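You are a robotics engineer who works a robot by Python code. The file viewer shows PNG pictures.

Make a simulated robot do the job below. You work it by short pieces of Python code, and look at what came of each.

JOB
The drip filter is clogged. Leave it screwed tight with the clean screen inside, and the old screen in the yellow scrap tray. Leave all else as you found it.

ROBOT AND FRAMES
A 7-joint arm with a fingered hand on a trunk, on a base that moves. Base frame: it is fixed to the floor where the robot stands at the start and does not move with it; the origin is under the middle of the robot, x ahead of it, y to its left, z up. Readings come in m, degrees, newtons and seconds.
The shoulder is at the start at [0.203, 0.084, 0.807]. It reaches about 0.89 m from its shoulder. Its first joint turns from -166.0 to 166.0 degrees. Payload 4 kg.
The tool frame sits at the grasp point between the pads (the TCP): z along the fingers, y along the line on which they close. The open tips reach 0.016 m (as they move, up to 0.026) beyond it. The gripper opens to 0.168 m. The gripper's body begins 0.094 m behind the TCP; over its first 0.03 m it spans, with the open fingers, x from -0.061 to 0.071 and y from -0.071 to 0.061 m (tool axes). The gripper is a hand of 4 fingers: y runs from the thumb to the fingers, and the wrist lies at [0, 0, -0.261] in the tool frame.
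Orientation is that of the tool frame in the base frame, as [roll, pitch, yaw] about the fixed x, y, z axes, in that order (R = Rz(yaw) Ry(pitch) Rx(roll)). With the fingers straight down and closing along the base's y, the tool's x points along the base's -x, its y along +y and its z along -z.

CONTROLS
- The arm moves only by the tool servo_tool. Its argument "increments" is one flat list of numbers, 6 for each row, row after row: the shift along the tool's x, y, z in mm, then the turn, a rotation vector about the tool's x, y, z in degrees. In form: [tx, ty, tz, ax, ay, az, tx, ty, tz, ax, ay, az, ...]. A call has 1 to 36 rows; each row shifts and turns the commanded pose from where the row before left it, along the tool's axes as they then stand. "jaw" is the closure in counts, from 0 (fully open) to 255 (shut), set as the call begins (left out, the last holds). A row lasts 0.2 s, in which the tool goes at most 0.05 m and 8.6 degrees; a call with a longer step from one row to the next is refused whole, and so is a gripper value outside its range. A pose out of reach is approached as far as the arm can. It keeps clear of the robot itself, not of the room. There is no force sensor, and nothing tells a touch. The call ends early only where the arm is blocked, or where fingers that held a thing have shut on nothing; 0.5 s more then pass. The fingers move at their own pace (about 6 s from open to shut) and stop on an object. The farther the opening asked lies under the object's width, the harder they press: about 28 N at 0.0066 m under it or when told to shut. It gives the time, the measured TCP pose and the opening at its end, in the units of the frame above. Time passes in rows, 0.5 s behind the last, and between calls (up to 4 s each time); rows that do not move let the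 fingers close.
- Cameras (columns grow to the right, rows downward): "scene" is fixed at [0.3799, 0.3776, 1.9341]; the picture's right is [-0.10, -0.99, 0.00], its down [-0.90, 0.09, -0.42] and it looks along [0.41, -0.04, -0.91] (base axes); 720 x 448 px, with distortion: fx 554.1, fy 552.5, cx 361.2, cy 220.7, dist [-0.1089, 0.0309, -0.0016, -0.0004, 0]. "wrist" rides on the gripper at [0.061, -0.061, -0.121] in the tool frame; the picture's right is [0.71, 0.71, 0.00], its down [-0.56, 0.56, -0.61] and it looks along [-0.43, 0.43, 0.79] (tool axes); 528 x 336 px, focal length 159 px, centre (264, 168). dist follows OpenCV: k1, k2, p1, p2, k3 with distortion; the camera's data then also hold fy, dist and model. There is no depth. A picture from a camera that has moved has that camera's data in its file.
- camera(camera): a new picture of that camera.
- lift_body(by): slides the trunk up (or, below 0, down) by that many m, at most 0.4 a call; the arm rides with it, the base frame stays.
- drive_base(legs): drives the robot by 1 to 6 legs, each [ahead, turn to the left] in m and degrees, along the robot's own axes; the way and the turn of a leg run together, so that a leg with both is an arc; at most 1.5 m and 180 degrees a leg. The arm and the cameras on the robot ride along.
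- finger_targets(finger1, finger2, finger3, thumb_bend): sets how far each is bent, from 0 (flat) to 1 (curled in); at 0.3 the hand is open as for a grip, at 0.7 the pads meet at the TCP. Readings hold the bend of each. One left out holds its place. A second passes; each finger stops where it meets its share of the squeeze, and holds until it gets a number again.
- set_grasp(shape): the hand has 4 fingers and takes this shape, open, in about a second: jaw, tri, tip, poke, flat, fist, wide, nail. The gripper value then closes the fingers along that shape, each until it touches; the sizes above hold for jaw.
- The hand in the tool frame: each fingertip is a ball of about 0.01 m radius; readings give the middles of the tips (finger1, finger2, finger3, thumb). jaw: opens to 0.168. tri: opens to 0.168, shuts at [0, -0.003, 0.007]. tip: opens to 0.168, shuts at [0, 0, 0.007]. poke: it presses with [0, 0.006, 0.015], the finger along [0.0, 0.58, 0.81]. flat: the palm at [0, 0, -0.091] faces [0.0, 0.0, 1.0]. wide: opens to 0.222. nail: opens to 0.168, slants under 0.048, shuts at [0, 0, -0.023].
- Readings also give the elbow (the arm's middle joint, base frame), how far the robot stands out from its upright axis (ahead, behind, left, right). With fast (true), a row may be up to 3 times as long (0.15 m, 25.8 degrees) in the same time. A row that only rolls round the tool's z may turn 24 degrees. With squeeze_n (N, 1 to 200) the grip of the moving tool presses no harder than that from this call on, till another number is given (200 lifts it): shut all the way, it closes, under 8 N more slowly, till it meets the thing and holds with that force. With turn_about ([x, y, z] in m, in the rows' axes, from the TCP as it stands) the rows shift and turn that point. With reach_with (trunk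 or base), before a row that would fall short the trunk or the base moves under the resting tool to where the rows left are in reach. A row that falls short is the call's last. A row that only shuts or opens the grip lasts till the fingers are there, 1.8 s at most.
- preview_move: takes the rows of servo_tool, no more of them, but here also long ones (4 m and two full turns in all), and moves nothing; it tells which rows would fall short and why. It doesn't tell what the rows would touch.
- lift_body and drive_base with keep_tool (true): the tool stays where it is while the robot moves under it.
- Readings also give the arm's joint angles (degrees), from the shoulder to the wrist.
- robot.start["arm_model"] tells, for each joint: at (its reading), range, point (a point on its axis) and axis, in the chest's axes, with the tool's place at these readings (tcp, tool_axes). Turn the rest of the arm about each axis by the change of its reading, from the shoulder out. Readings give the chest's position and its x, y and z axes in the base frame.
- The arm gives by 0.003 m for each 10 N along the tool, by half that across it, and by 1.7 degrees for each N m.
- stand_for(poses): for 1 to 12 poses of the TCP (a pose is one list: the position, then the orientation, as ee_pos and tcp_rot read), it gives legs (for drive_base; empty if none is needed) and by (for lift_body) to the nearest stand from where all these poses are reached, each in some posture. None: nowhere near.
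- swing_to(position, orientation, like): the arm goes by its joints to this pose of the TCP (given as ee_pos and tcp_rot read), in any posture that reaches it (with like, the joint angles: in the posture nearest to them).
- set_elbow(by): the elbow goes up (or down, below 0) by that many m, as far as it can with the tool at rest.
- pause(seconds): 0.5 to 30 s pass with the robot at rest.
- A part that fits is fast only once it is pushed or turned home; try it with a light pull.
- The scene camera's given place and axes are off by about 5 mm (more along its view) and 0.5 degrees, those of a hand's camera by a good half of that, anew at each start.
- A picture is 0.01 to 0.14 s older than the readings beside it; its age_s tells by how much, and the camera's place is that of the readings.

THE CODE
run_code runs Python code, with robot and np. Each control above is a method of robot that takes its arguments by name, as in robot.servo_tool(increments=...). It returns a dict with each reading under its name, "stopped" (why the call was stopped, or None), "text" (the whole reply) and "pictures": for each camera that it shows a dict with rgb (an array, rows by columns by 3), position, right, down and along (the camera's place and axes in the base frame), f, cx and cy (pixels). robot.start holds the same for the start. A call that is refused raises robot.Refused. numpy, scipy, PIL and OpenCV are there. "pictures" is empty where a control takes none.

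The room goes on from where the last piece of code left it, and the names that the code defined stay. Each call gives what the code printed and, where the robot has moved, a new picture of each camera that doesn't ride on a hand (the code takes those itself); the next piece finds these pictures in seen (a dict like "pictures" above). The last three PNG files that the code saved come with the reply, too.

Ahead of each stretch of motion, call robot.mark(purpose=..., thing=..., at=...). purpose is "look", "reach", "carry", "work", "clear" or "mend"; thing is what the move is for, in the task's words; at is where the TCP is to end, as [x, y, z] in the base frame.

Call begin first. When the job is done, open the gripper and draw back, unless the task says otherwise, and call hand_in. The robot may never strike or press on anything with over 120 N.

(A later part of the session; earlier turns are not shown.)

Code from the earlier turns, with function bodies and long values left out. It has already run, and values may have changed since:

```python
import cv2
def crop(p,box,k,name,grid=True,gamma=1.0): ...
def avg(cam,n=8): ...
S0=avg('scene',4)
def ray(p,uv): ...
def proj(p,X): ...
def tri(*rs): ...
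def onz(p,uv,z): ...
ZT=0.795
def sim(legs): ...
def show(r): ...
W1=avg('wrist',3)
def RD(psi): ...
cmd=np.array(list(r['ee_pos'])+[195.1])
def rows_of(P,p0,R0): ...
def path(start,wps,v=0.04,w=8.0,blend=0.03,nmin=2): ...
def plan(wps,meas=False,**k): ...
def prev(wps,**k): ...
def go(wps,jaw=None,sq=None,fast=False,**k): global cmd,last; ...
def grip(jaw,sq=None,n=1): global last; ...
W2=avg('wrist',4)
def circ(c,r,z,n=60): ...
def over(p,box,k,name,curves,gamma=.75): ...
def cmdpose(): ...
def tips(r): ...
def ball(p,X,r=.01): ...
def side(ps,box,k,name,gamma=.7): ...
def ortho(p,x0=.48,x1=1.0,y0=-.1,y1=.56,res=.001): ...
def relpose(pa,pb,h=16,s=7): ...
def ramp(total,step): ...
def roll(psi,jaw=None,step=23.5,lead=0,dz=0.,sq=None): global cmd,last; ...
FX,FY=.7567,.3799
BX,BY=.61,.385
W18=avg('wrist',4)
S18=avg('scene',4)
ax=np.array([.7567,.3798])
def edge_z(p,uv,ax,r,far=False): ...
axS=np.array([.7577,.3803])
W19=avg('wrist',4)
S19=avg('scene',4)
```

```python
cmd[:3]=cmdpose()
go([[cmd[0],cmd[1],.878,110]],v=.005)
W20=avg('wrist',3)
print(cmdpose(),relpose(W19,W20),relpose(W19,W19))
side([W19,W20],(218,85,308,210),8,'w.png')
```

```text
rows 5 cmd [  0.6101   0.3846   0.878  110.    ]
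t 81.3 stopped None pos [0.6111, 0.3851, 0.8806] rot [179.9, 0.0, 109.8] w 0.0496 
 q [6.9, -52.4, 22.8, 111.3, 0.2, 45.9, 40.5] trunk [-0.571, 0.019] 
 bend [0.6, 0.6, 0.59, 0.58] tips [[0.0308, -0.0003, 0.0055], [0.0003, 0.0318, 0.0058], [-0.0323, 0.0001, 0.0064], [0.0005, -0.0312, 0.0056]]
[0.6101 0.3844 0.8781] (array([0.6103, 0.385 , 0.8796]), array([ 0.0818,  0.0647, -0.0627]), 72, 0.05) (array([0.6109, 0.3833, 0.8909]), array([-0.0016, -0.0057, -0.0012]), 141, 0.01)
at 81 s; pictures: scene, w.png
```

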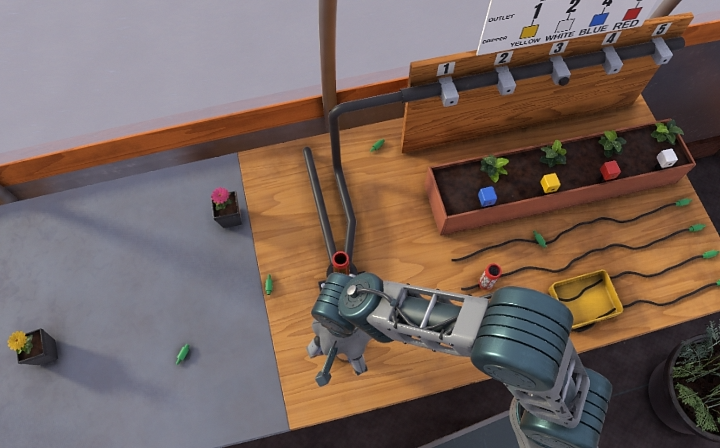

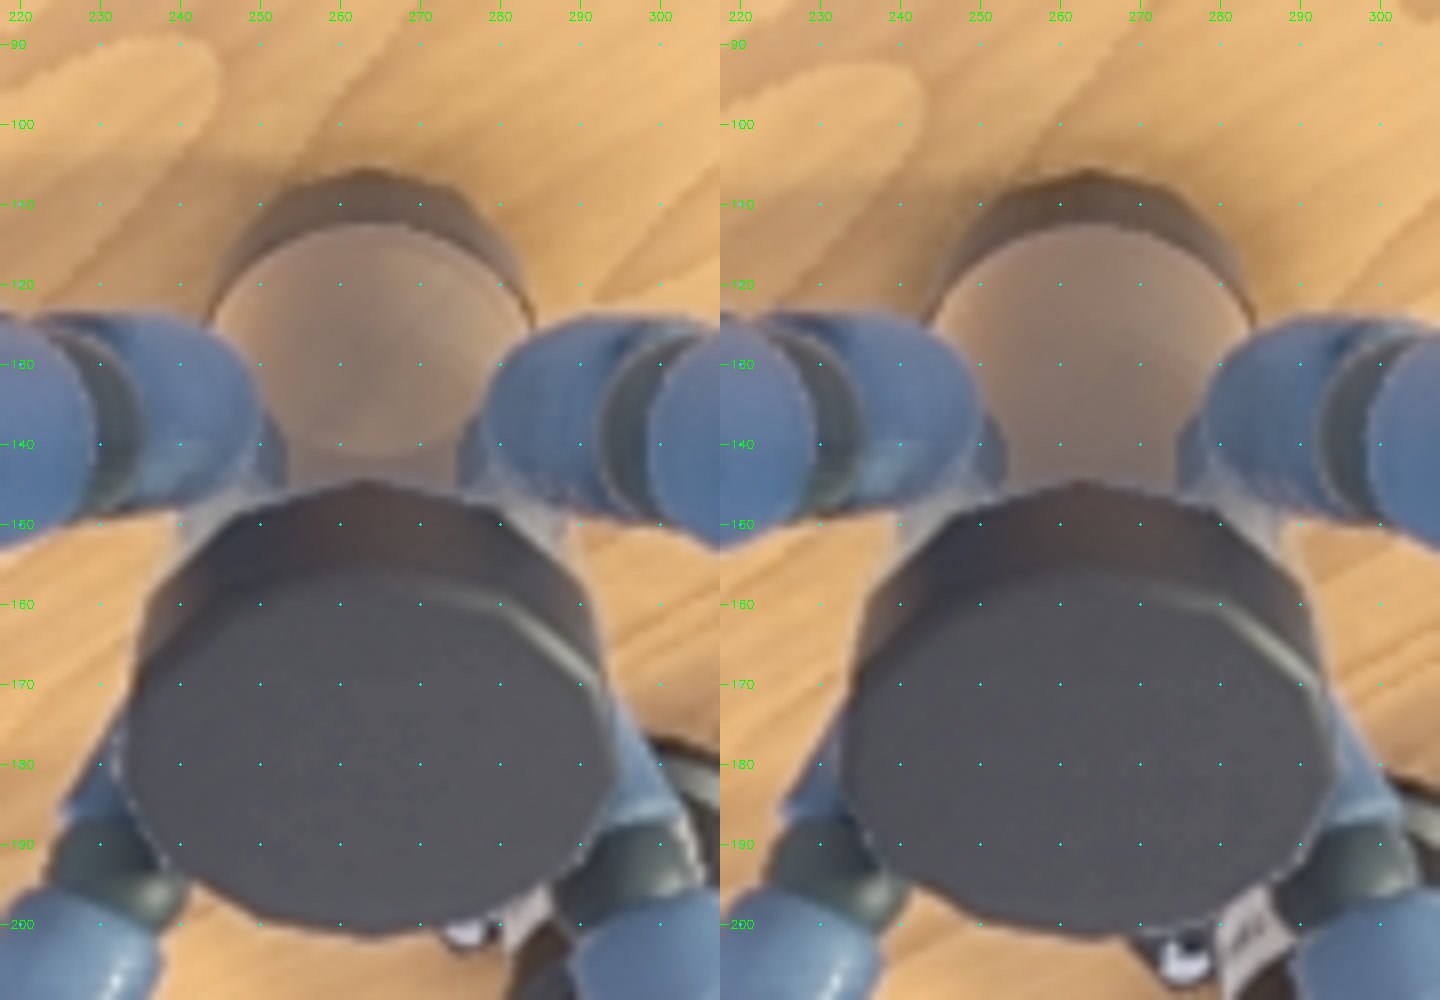

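```python
robot.mark(purpose='clear',thing='drip filter bowl',at=[BX,BY,0.95])
grip(145)
W21=avg('wrist',3)
robot.mark(purpose='reach',thing='old screen',at=[FX,FY,0.935])
go([[cmd[0],cmd[1],.985,110],[FX,FY,.972,125]],v=.03,blend=.04)
W22=avg('wrist',4);S22=avg('scene',4)
print(cmdpose(),relpose(W2,W22))
over(W22,(214,70,314,170),10,'w.png',[circ(ax,.016,.939),circ(ax,.0325,.795),circ(ax,.0325,.845)],gamma=.6)
crop(W21,(224,130,344,240),8,'a.png',gamma=.7)
```

```text
t 82.5 stopped None pos [0.6108, 0.3854, 0.8783] rot [-180.0, 0.0, 109.8] w 0.0722 
 q [6.9, -52.3, 23.1, 111.4, 0.1, 45.6, 40.5] trunk [-0.571, 0.019] 
 bend [0.53, 0.53, 0.53, 0.53] tips [[0.0458, -0.0005, 0.0074], [-0.0005, 0.0455, 0.0074], [-0.0462, -0.0007, 0.0067], [0.0001, -0.0459, 0.0071]]
rows 10 cmd [  0.7567   0.3799   0.972  125.    ]
t 85.1 stopped None pos [0.7553, 0.3812, 0.9705] rot [179.9, 0.2, 125.3] w 0.0722 
 q [7.9, -37.1, 32.3, 76.4, 0.5, 71.2, 8.6] trunk [-0.571, 0.019] 
 bend [0.53, 0.53, 0.53, 0.53] tips [[0.0458, -0.0005, 0.0074], [-0.0005, 0.0455, 0.0074], [-0.0451, -0.0003, 0.0075], [0.0001, -0.0459, 0.0071]]
[0.7565 0.3806 0.9728] (array([0.7551, 0.3819, 0.9696]), array([-0.3112, -0.2523, -0.0932]), 225, 0.12)
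at 85 s; pictures: scene, w.png, a.png
```

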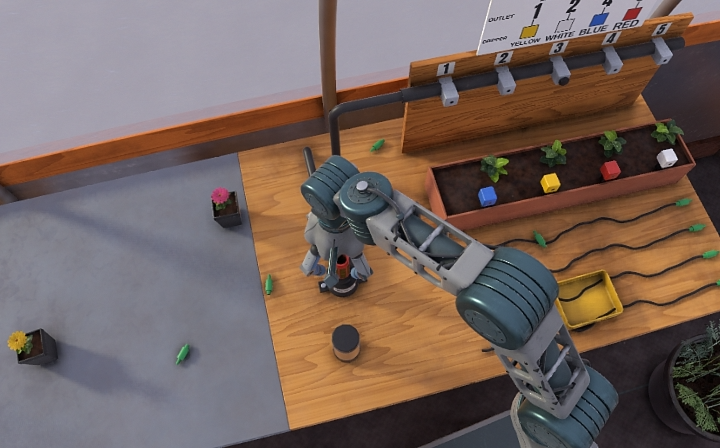

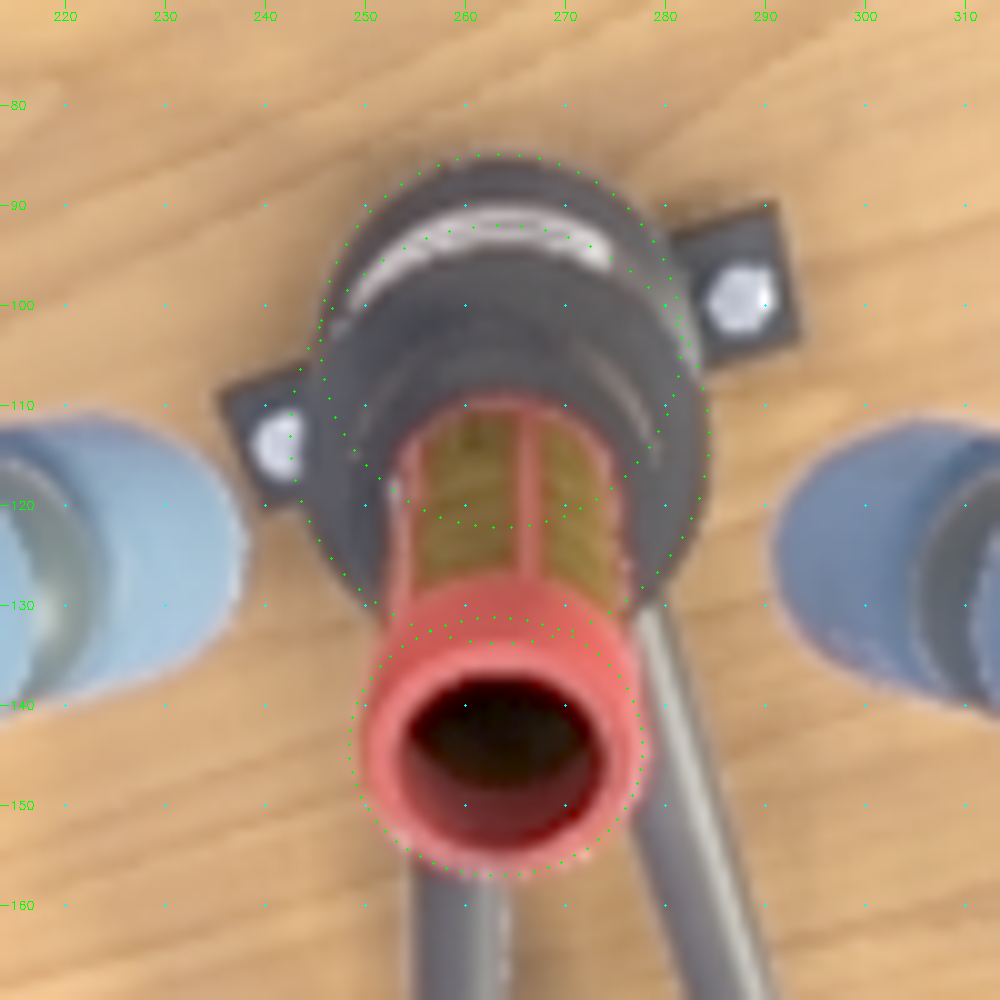

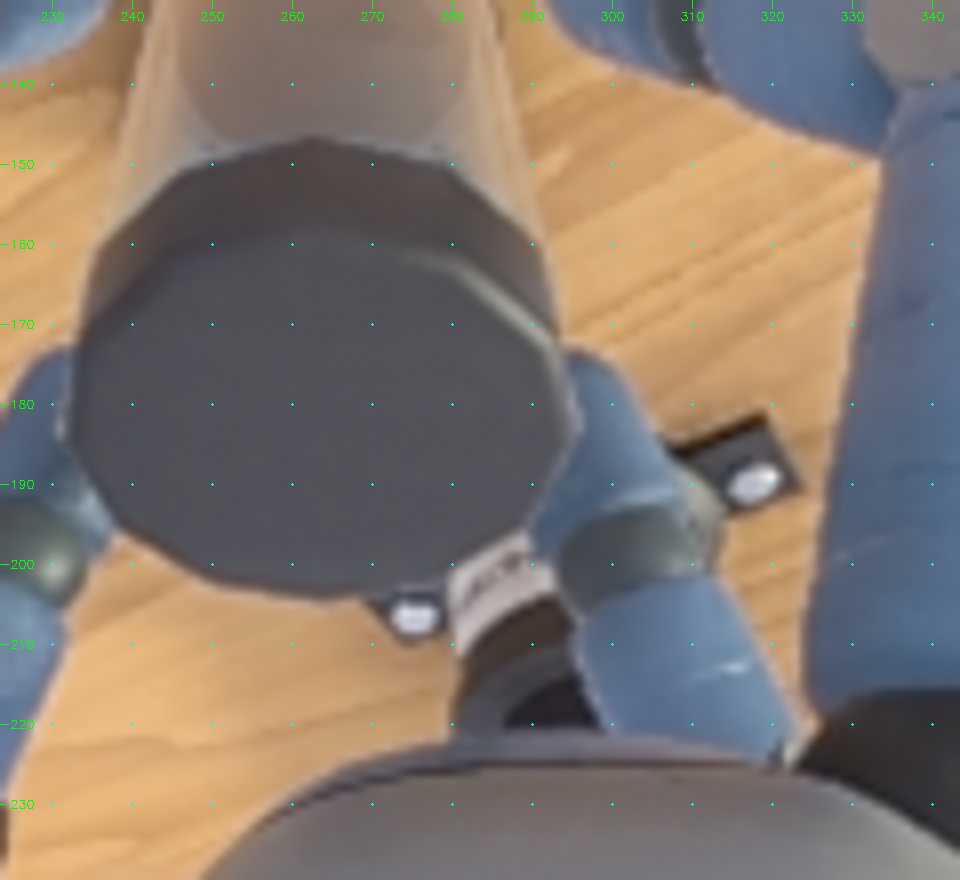

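```python
def hole(p,uv,R=14,th=None):
    a=p['rgb'].astype('f4');u,v=int(uv[0]),int(uv[1]);k=8
    c=cv2.resize(a[v-R:v+R,u-R:u+R,0],None,fx=k,fy=k,interpolation=cv2.INTER_CUBIC)
    th=th or 120
    n,l=cv2.connectedComponents((c<th).astype('u1'));m=(l==l[R*k,R*k]).astype('u1')
    ct=max(cv2.findContours(m,0,1)[0],key=len)[:,0];pts=(ct+.5)/k-.5+[u-R,v-R]
    return pts
def fitc(p,pts,z):
    X=np.array([onz(p,q,z)[:2] for q in pts[::4]]);A=np.c_[2*X,np.ones(len(X))];s=np.linalg.lstsq(A,(X**2).sum(1),rcond=None)[0]
    return np.r_[s[:2],np.sqrt(s[2]+s[:2]@s[:2])]
h22=hole(W22,(263.7,145.7));h19=hole(S19,(340,259),R=10,th=100)
for z in(.937,.939,.941,.943): print(z,fitc(W22,h22,z),fitc(S19,h19,z))
print(edge_z(W22,(264,127),ax,.0152),edge_z(W22,(264,133.5),ax,.0152),edge_z(W22,(264,108.6),ax,.0152),edge_z(W22,(264,157.3),ax,.0152,True))
h0=hole(S0,(493.5,269.7),R=10,th=100)
for z in(.872,.876,.88): print(z,fitc(S0,h0,z))
crop(W22,(0,0,528,336),2,'w.png',grid=False)
crop(W1,(10,35,90,85),12,'a.png')
```

```text
0.937 [0.7593 0.3801 0.0113] [0.7585 0.3803 0.0113]
0.939 [0.7581 0.3803 0.0112] [0.7577 0.3803 0.0112]
0.941 [0.757  0.3805 0.011 ] [0.757  0.3803 0.0112]
0.943 [0.7558 0.3807 0.0109] [0.7562 0.3803 0.0112]
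0.9264 0.9424 0.8638 0.9407
0.872 [0.7257 0.0712 0.0111]
0.876 [0.7244 0.0723 0.011 ]
0.88 [0.7231 0.0735 0.011 ]
at 85 s; pictures: w.png, a.png
```

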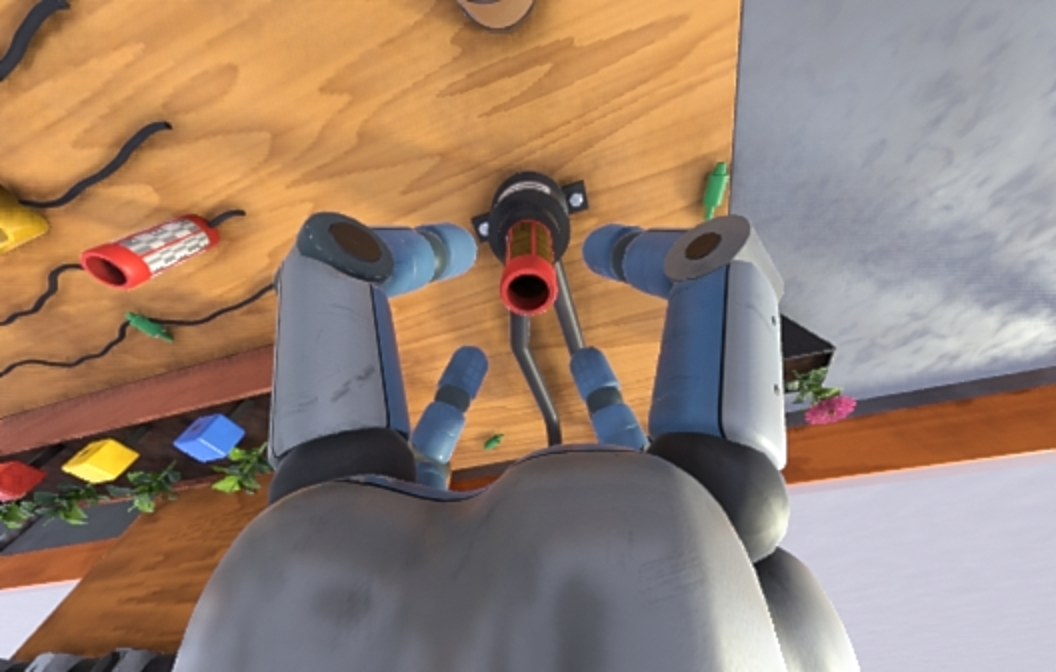

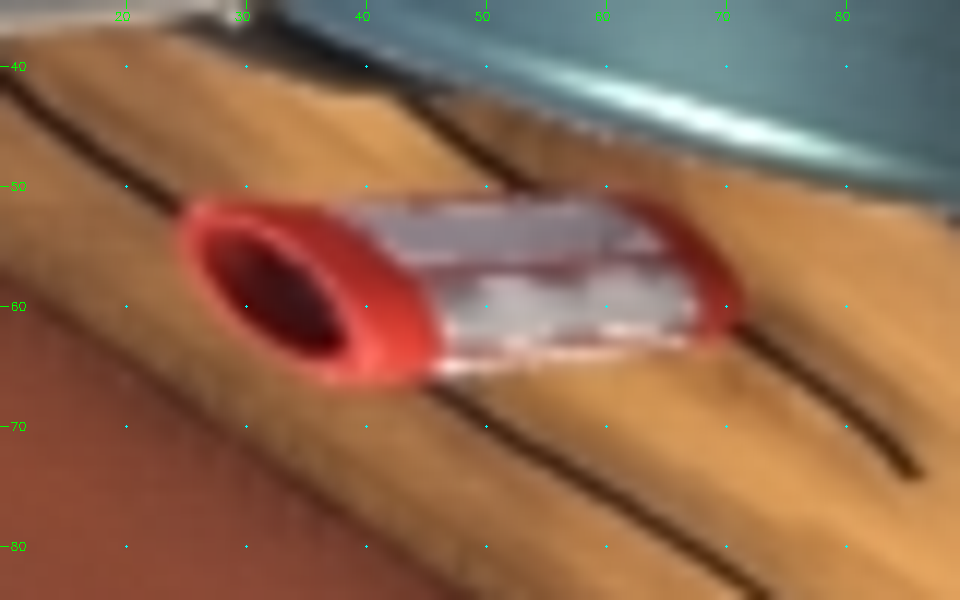

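```python
cmd[:3]=cmdpose()
robot.mark(purpose='reach',thing='old screen',at=[FX,FY,0.939])
go([[FX,FY,.939,125]],jaw=185,v=.012)
grip(255,sq=15)
W23=avg('wrist',3);print(cmdpose(),relpose(W2,W23),relpose(W22,W23))
robot.mark(purpose='work',thing='old screen (pull out)',at=[FX,FY,0.975])
go([[FX,FY,.975,125]],v=.008)
W24=avg('wrist',3);print(cmdpose(),relpose(W2,W24))
side([W23,W24],(224,80,304,195),9,'w.png',gamma=.6)
```

```text
rows 5 cmd [  0.7567   0.3799   0.939  125.    ]
t 86.5 stopped None pos [0.7554, 0.3807, 0.9378] rot [179.9, 0.2, 125.3] w 0.0474 
 q [8.6, -38.1, 34.4, 79.7, 0.5, 65.9, 8.8] trunk [-0.571, 0.019] 
 bend [0.59, 0.59, 0.59, 0.58] tips [[0.0326, 0.0, 0.0079], [-0.0002, 0.0337, 0.0082], [-0.0328, 0.0001, 0.0069], [-0.0004, -0.0324, 0.0064]]
t 88.1 stopped None pos [0.7556, 0.3809, 0.9377] rot [179.9, 0.2, 125.3] w 0.0295 
 q [8.6, -38.1, 34.4, 79.7, 0.5, 65.9, 8.9] trunk [-0.571, 0.019] 
 bend [0.64, 0.64, 0.64, 0.63] tips [[0.0219, 0.0001, 0.0055], [0.0008, 0.0219, 0.0054], [-0.0226, -0.0003, 0.0056], [0.0009, -0.0238, 0.0047]]
[0.7571 0.3791 0.9385] (array([0.7558, 0.381 , 0.9377]), array([-0.2871,  0.0392,  0.0481]), 253, 0.14) (array([0.7565, 0.3803, 0.9381]), array([-0.0868,  0.1328,  0.0817]), 337, 0.07)
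rows 7 cmd [  0.7567   0.3799   0.975  125.    ]
t 89.8 stopped None pos [0.757, 0.3785, 0.9751] rot [179.8, 0.2, 125.2] w 0.0295 
 q [7.5, -36.5, 31.8, 76.5, 0.6, 71.6, 8.3] trunk [-0.571, 0.019] 
 bend [0.64, 0.64, 0.64, 0.63] tips [[0.0219, 0.0001, 0.0055], [0.0008, 0.0219, 0.0054], [-0.0226, -0.0003, 0.0056], [0.0009, -0.0238, 0.0047]]
[0.7568 0.3791 0.9745] (array([0.7563, 0.3803, 0.9737]), array([-0.2099, -0.0516, -0.023 ]), 281, 0.09)
at 90 s; pictures: scene, w.png
```

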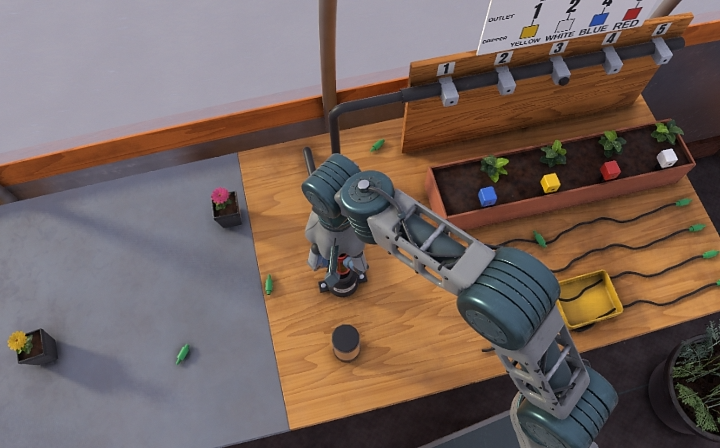

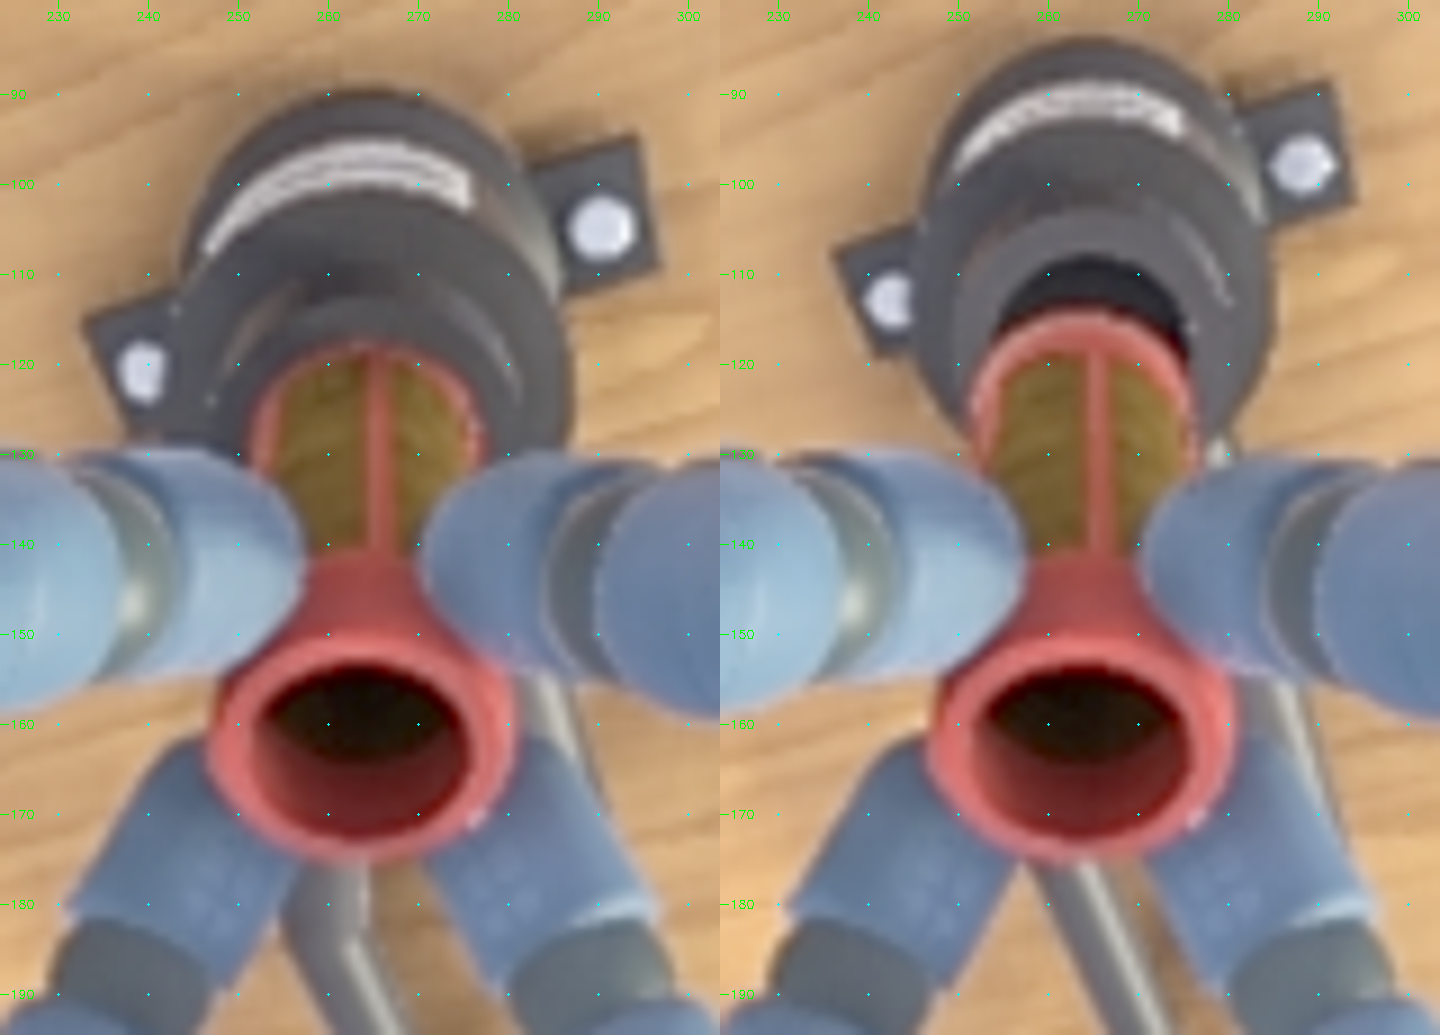

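```python
cmd[:3]=cmdpose()
TX,TY=.655,-.128
wp=[[.74,.30,.995,125],[TX,TY,.99,125],[TX,TY,.888,125]]
prev(wp,v=.04,blend=.07)
robot.mark(purpose='carry',thing='old screen (to the yellow scrap tray)',at=[TX,TY,0.875])
go(wp,v=.04,blend=.07)
W25=avg('wrist',3);print(cmdpose())
crop(W25,(0,0,528,336),2,'w.png',grid=False)
```

```text
17 every row is in reach
fingertips at the last pose, as now bent (base frame): [[0.643, -0.11, 0.882], [0.674, -0.115, 0.882], [0.668, -0.146, 0.882], [0.637, -0.141, 0.883]]
rows 17 cmd [  0.655  -0.128   0.888 125.   ]
t 93.7 stopped None pos [0.6533, -0.1257, 0.8886] rot [179.9, 0.1, 125.3] w 0.0295 
 q [63.8, -39.6, 6.8, 132.5, 0.1, 40.5, -44.3] trunk [-0.571, 0.019] 
 bend [0.64, 0.64, 0.64, 0.63] tips [[0.0219, 0.0001, 0.0055], [0.0008, 0.0219, 0.0054], [-0.0226, -0.0003, 0.0056], [0.0009, -0.0238, 0.0047]]
[ 0.6561 -0.1279  0.8876]
at 94 s; pictures: scene, w.png
```

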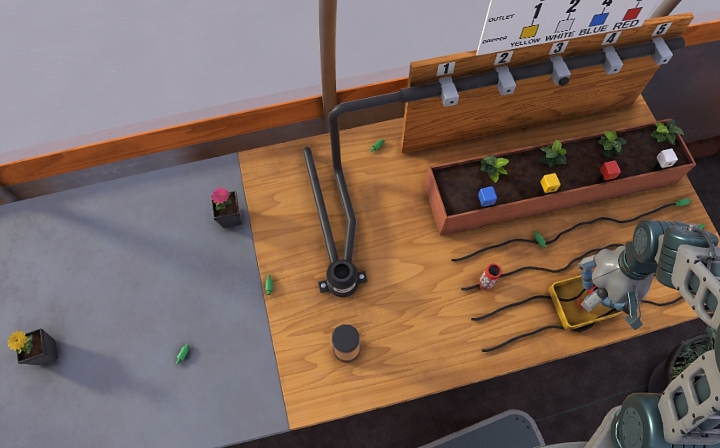

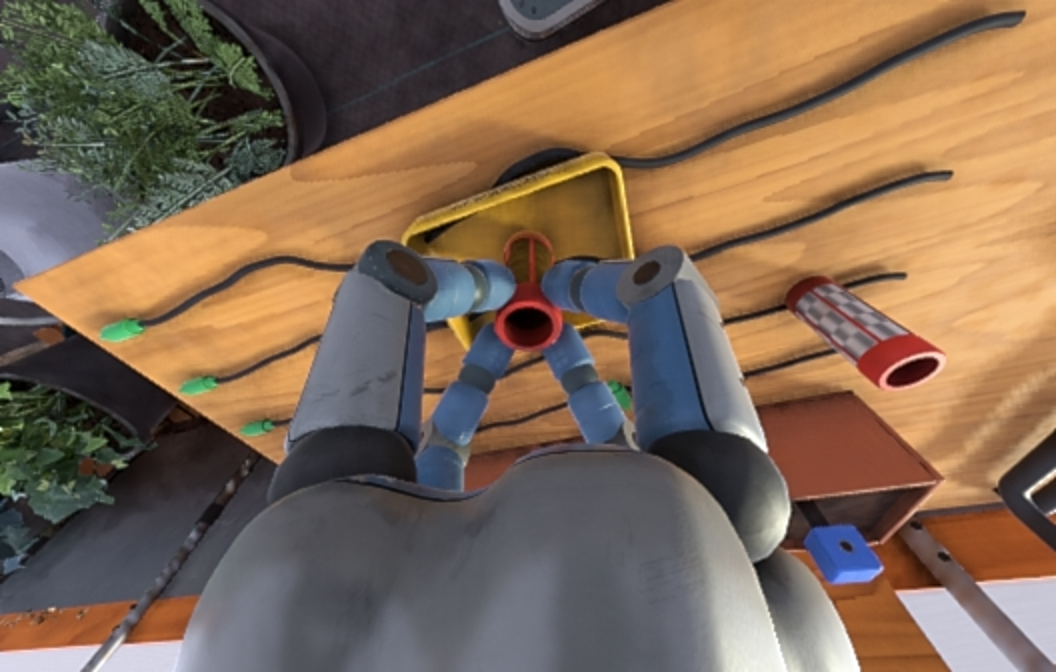

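```python
S25=avg('scene',4)
print([onz(S0,u,ZT+.003) for u in[(567,300),(575,298),(583,291),(600,317)]])
print(tri(ray(W25,(455,186)),ray(S0,(493.5,269.7)),ray(W22,(52.5,134))))
cmd[:3]=cmdpose()
TX,TY=.647,-.131
go([[TX,TY,.880,125],[TX,TY,.8735,125]],v=.005,blend=.004)
W26=avg('wrist',3);print(cmdpose())
side([W25,W26],(224,80,304,195),9,'w.png',gamma=.6)
crop(S25,(315,250,370,305),14,'a.png',gamma=.6)
```

```text
[array([ 0.665 , -0.0961,  0.798 ]), array([ 0.6674, -0.1149,  0.798 ]), array([ 0.6808, -0.1366,  0.798 ]), array([ 0.6197, -0.1591,  0.798 ])]
(array([0.7233, 0.0747, 0.8817]), [0.003, 0.0005, 0.003])
rows 6 cmd [  0.647   -0.131    0.8735 125.    ]
t 95.2 stopped None pos [0.6511, -0.1295, 0.8839] rot [179.3, 0.6, 125.4] w 0.0303 
 q [64.6, -39.6, 7.0, 133.8, -0.2, 38.3, -45.1] trunk [-0.571, 0.019] 
 bend [0.64, 0.64, 0.64, 0.63] tips [[0.0219, 0.0001, 0.0055], [0.0008, 0.0219, 0.0054], [-0.0226, -0.0003, 0.0056], [0.0001, -0.0219, 0.0052]]
[ 0.6468 -0.1308  0.8737]
at 95 s; pictures: scene, w.png, a.png
```

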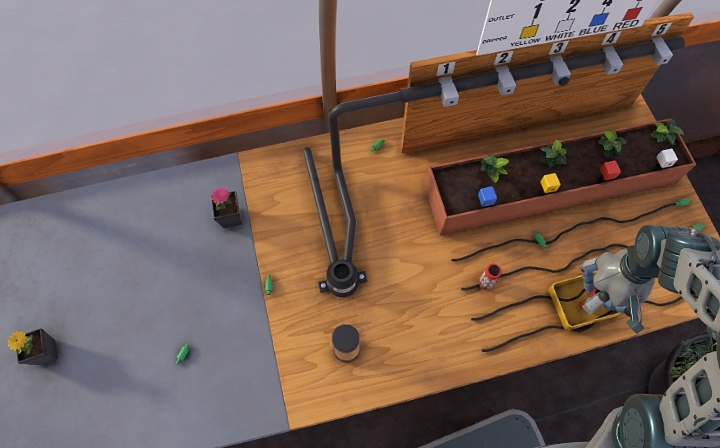

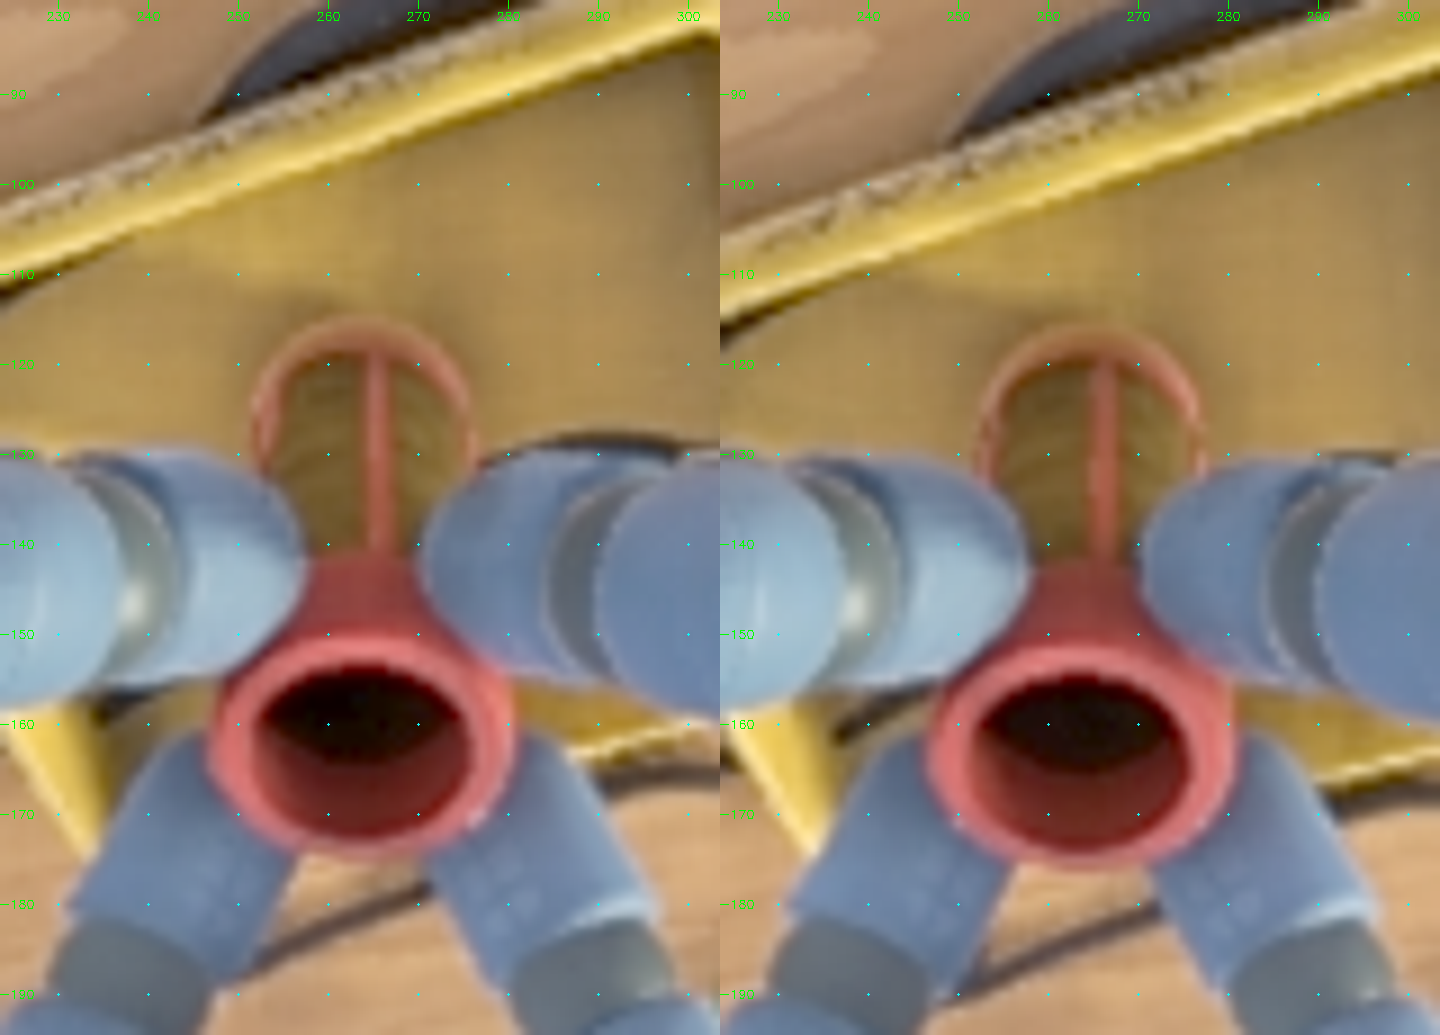

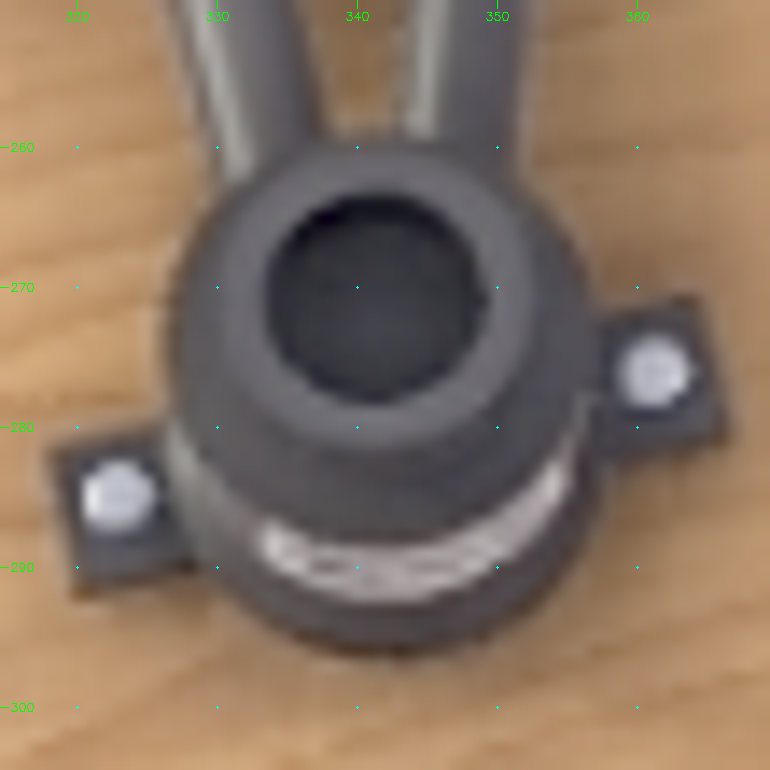

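```python
cmd[:3]=cmdpose()
robot.mark(purpose='clear',thing='old screen',at=[.654,-.1285,0.93])
go([[.654,-.1285,.8845,125]],v=.02)
grip(170)
W27=avg('wrist',3)
side([W26,W27],(224,80,304,195),9,'w.png',gamma=.6)
```

```text
rows 2 cmd [  0.654   -0.1285   0.8845 125.    ]
t 96.0 stopped None pos [0.6519, -0.1281, 0.8846] rot [179.9, 0.3, 125.2] w 0.0302 
 q [63.9, -39.3, 7.2, 132.9, 0.1, 39.7, -44.7] trunk [-0.571, 0.019] 
 bend [0.64, 0.64, 0.64, 0.63] tips [[0.0219, 0.0001, 0.0055], [0.0008, 0.0219, 0.0054], [-0.0226, -0.0003, 0.0056], [-0.0009, -0.0238, 0.0043]]
t 97.2 stopped None pos [0.6521, -0.1277, 0.8843] rot [179.9, 0.3, 125.3] w 0.0572 
 q [63.9, -39.3, 7.3, 132.9, 0.1, 39.6, -44.7] trunk [-0.571, 0.019] 
 bend [0.57, 0.57, 0.57, 0.56] tips [[0.0378, 0.0003, 0.0063], [0.0004, 0.0389, 0.0075], [-0.0383, -0.0007, 0.0074], [0.0004, -0.0375, 0.0063]]
at 97 s; pictures: scene, w.png
```

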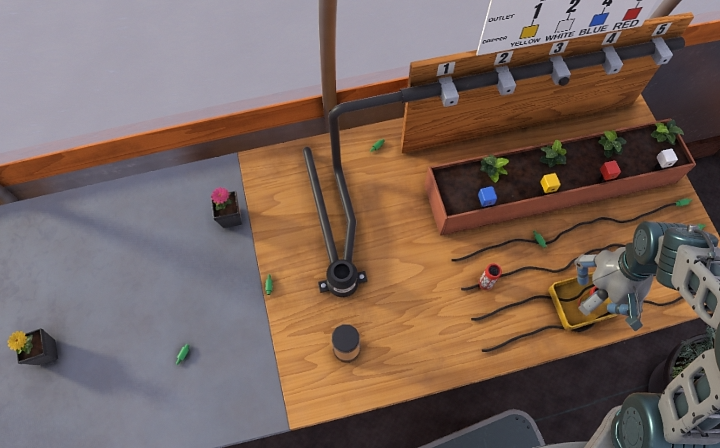

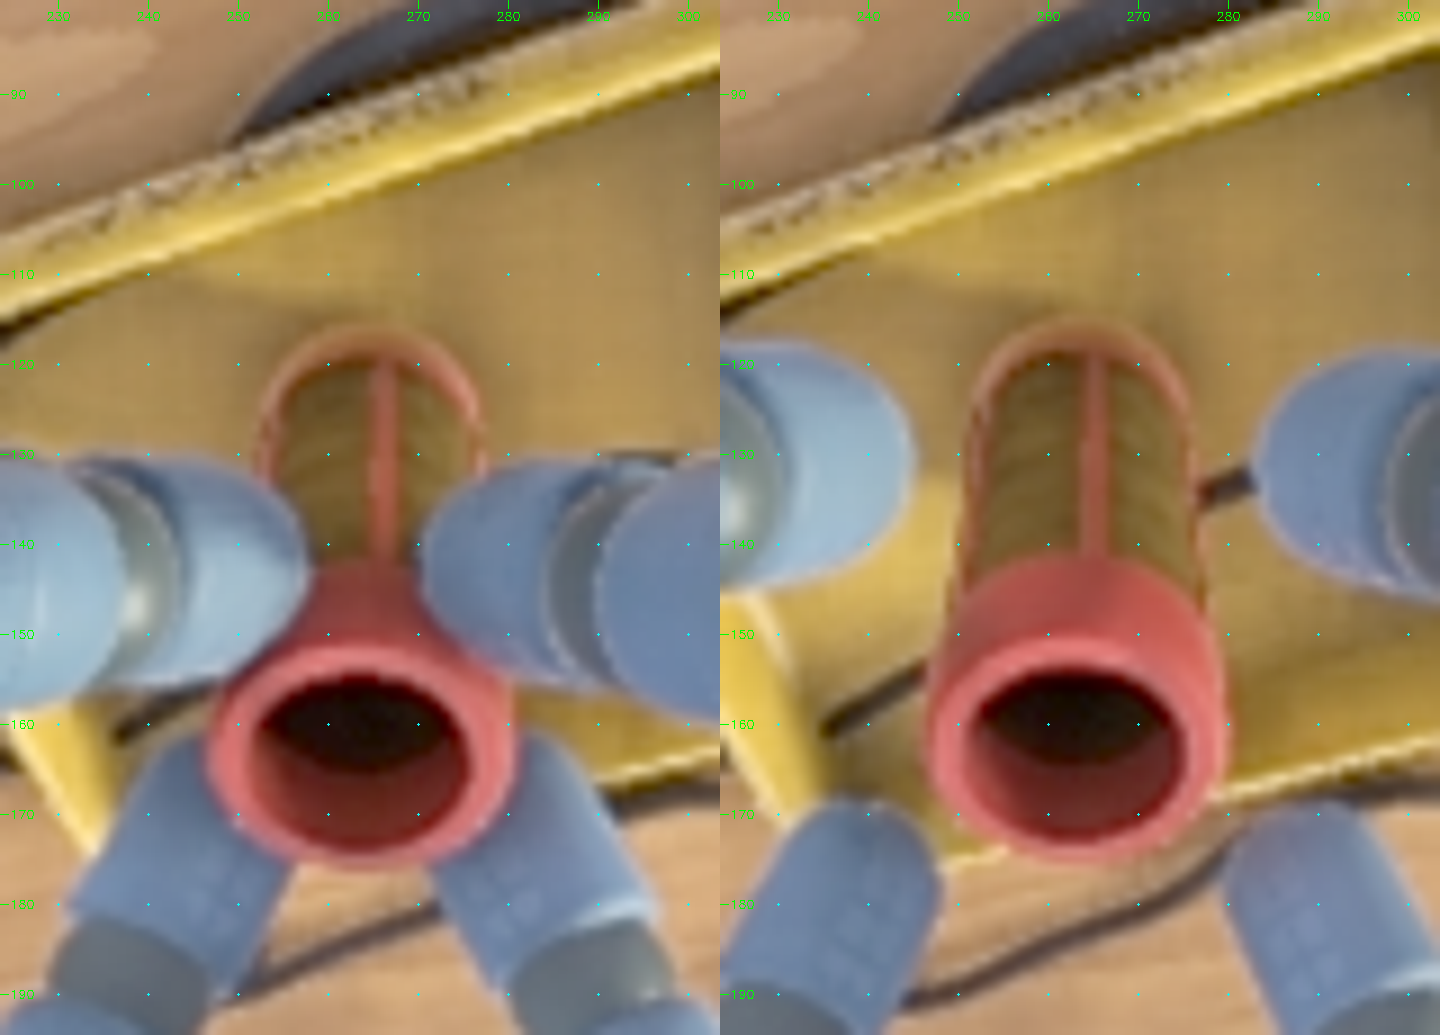

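```python
cmd[:3]=cmdpose()
CX,CY=.7235,.0738
robot.mark(purpose='reach',thing='clean screen',at=[CX,CY,0.88])
go([[cmd[0],cmd[1],.945,125],[CX-.012,CY-.035,.94,125],[CX,CY,.915,125]],v=.03,blend=.03)
W28=avg('wrist',4);print(cmdpose())
h28=hole(W28,(263.7,145.7))
for z in(.878,.880,.882,.884): print(z,fitc(W28,h28,z),fitc(S0,h0,z))
side([W22,W28],(224,80,304,195),9,'w.png',gamma=.6)
```

```text
rows 11 cmd [  0.7235   0.0738   0.915  125.    ]
t 99.9 stopped None pos [0.7229, 0.0743, 0.9141] rot [179.9, 0.3, 125.3] w 0.057 
 q [40.6, -44.1, 10.8, 120.7, 0.3, 48.4, -16.9] trunk [-0.571, 0.019] 
 bend [0.57, 0.57, 0.57, 0.56] tips [[0.0378, 0.0003, 0.0063], [0.0004, 0.0389, 0.0075], [-0.0374, 0.0001, 0.0072], [0.0004, -0.0375, 0.0063]]
[0.7228 0.0737 0.9151]
0.878 [0.7265 0.0745 0.0116] [0.7238 0.0729 0.011 ]
0.88 [0.7254 0.0747 0.0115] [0.7231 0.0735 0.011 ]
0.882 [0.7243 0.0749 0.0113] [0.7225 0.0741 0.011 ]
0.884 [0.7231 0.0751 0.0112] [0.7218 0.0746 0.0109]
at 100 s; pictures: scene, w.png
```

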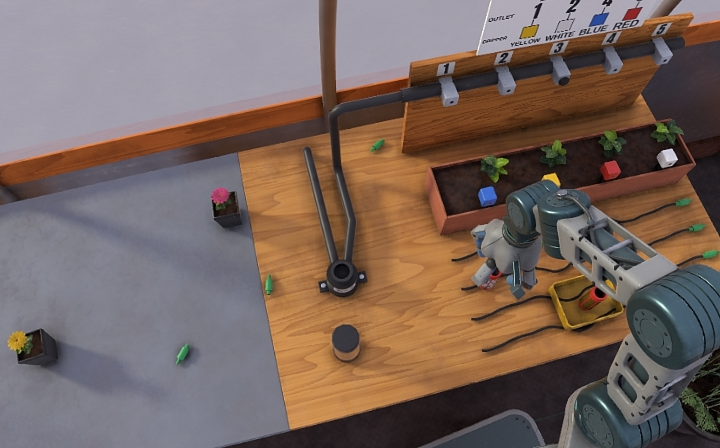

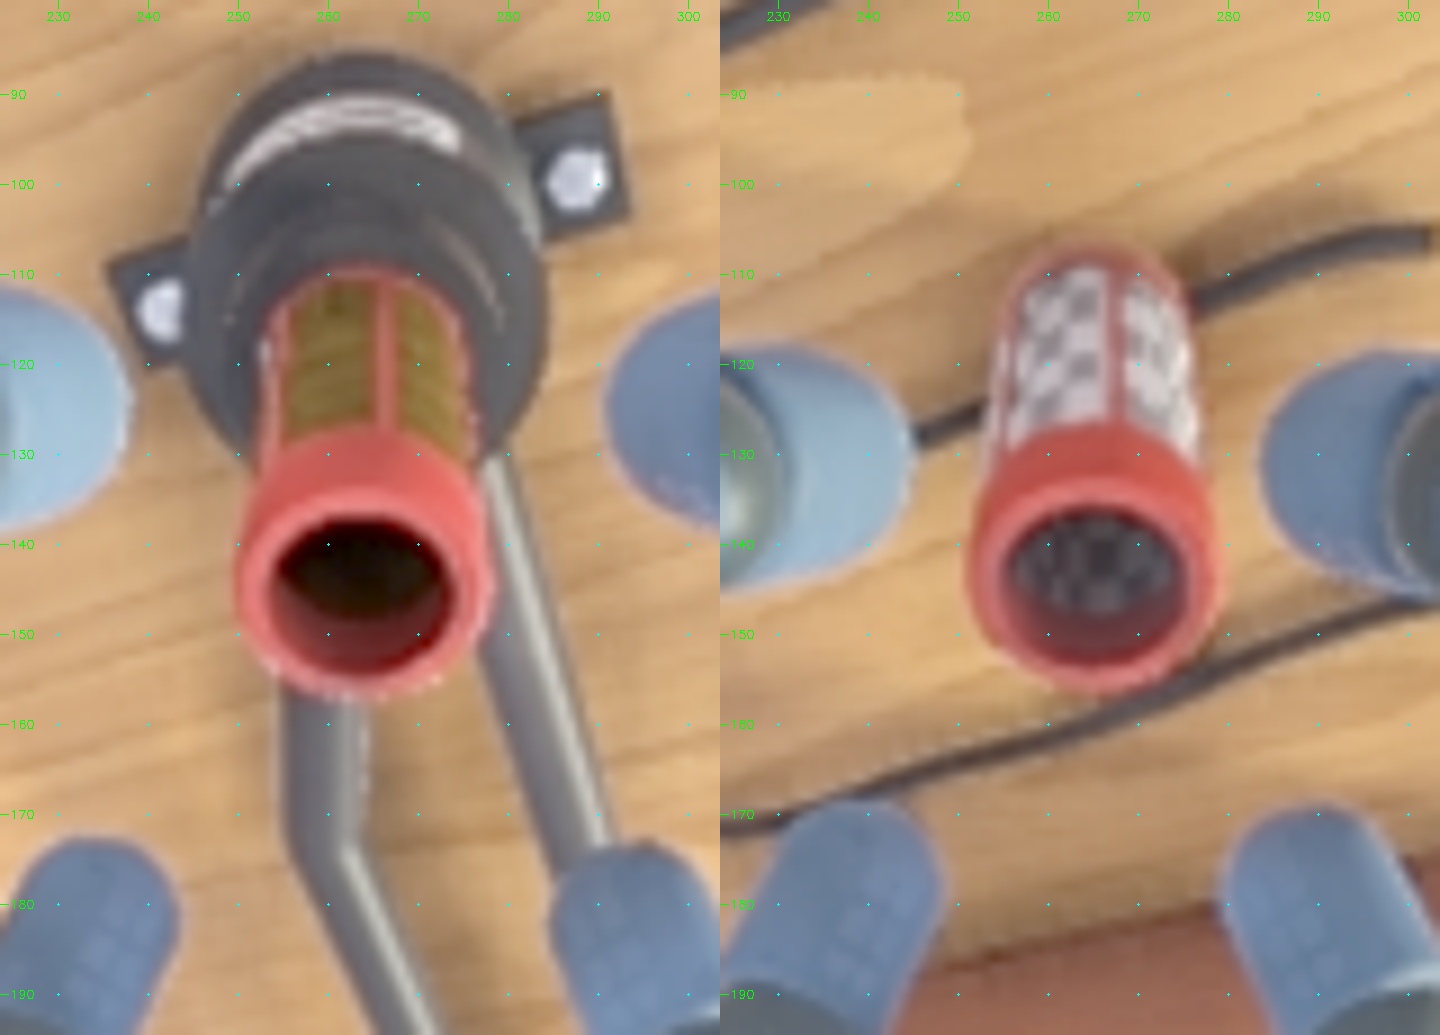

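```python
cmd[:3]=cmdpose()
CX,CY=.7235,.0747
go([[CX,CY,.8815,125]],jaw=185,v=.012)
W29a=avg('wrist',3)
grip(255,sq=15)
W29=avg('wrist',3)
side([W23,W29a,W29],(234,100,294,185),8,'w.png',gamma=.6)
```

```text
rows 5 cmd [  0.7235   0.0747   0.8815 125.    ]
t 101.1 stopped None pos [0.7243, 0.0737, 0.8815] rot [179.9, 0.3, 125.3] w 0.0455 
 q [40.5, -43.7, 15.5, 122.3, 0.2, 42.1, -17.0] trunk [-0.571, 0.019] 
 bend [0.59, 0.59, 0.59, 0.59] tips [[0.0329, -0.0005, 0.0066], [-0.0006, 0.0328, 0.006], [-0.0319, 0.0001, 0.007], [-0.0004, -0.0326, 0.0072]]
t 102.7 stopped None pos [0.7243, 0.0738, 0.8817] rot [179.9, 0.3, 125.3] w 0.0274 
 q [40.5, -43.7, 15.4, 122.3, 0.2, 42.1, -17.0] trunk [-0.571, 0.019] 
 bend [0.64, 0.64, 0.64, 0.64] tips [[0.0223, -0.0003, 0.0056], [-0.0002, 0.0232, 0.0054], [-0.0236, 0.0005, 0.0073], [0.0002, -0.0218, 0.0055]]
at 103 s; pictures: scene, w.png
```

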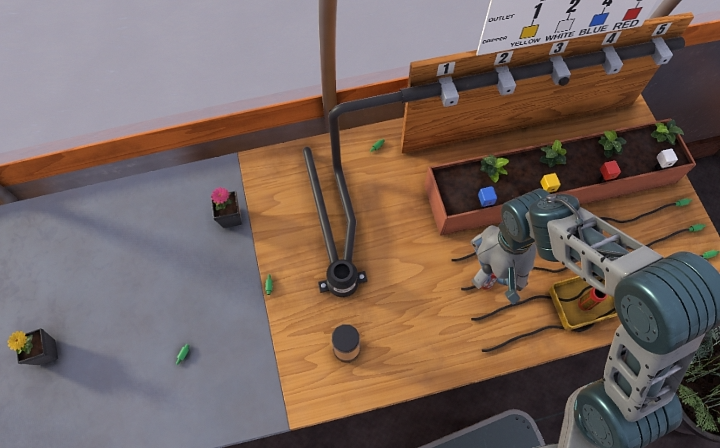

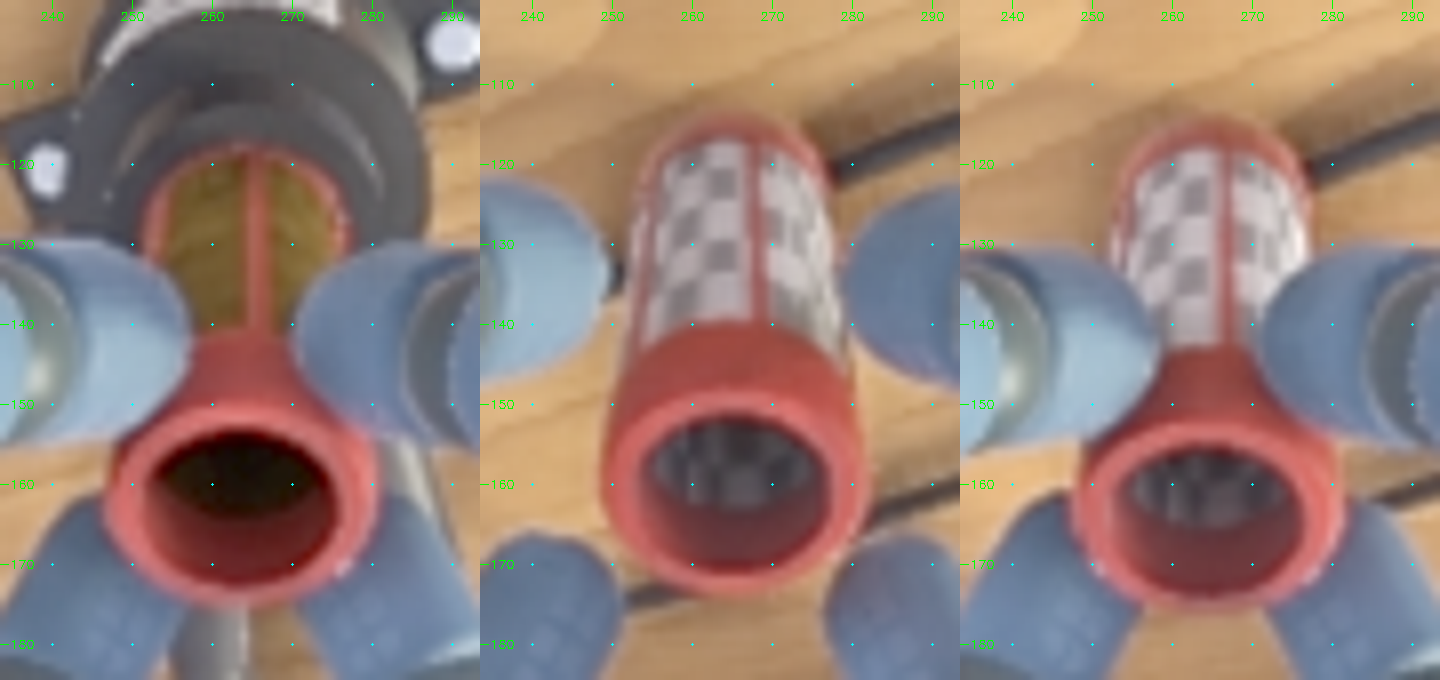

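```python
cmd[:3]=cmdpose()
robot.mark(purpose='carry',thing='clean screen (into the filter seat)',at=[FX,FY,0.938])
go([[cmd[0],cmd[1],.95,125],[.745,.27,.99,125],[.757,.3792,.99,125],[.757,.3792,.965,125]],v=.035,blend=.04)
W30=avg('wrist',4);print(cmdpose(),relpose(W23,W30),relpose(W23,W24),relpose(W23,W23),sep='\n')
side([W24,W30],(239,85,289,180),12,'w.png',gamma=.55)
S30=avg('scene',4);crop(S30,(315,245,370,305),14,'a.png',gamma=.6)
```

```text
rows 14 cmd [  0.757    0.3792   0.965  125.    ]
t 106.0 stopped None pos [0.7554, 0.3773, 0.9648] rot [179.9, 0.3, 125.2] w 0.0284 
 q [7.0, -35.8, 31.7, 78.4, 0.6, 69.8, 8.1] trunk [-0.571, 0.019] 
 bend [0.64, 0.63, 0.64, 0.63] tips [[0.0223, -0.0003, 0.0056], [0.0, 0.0242, 0.007], [-0.0214, 0.0005, 0.0064], [0.0, -0.0208, 0.0057]]
[0.7566 0.3788 0.9652]
(array([0.7565, 0.3764, 0.9645]), array([ 0.0643,  0.0305, -0.0829]), 369, 0.07)
(array([0.7571, 0.378 , 0.974 ]), array([ 0.1158, -0.0014, -0.051 ]), 396, 0.07)
(array([0.7562, 0.3789, 0.938 ]), array([0.003 , 0.004 , 0.0006]), 465, 0.01)
at 106 s; pictures: scene, w.png, a.png
```

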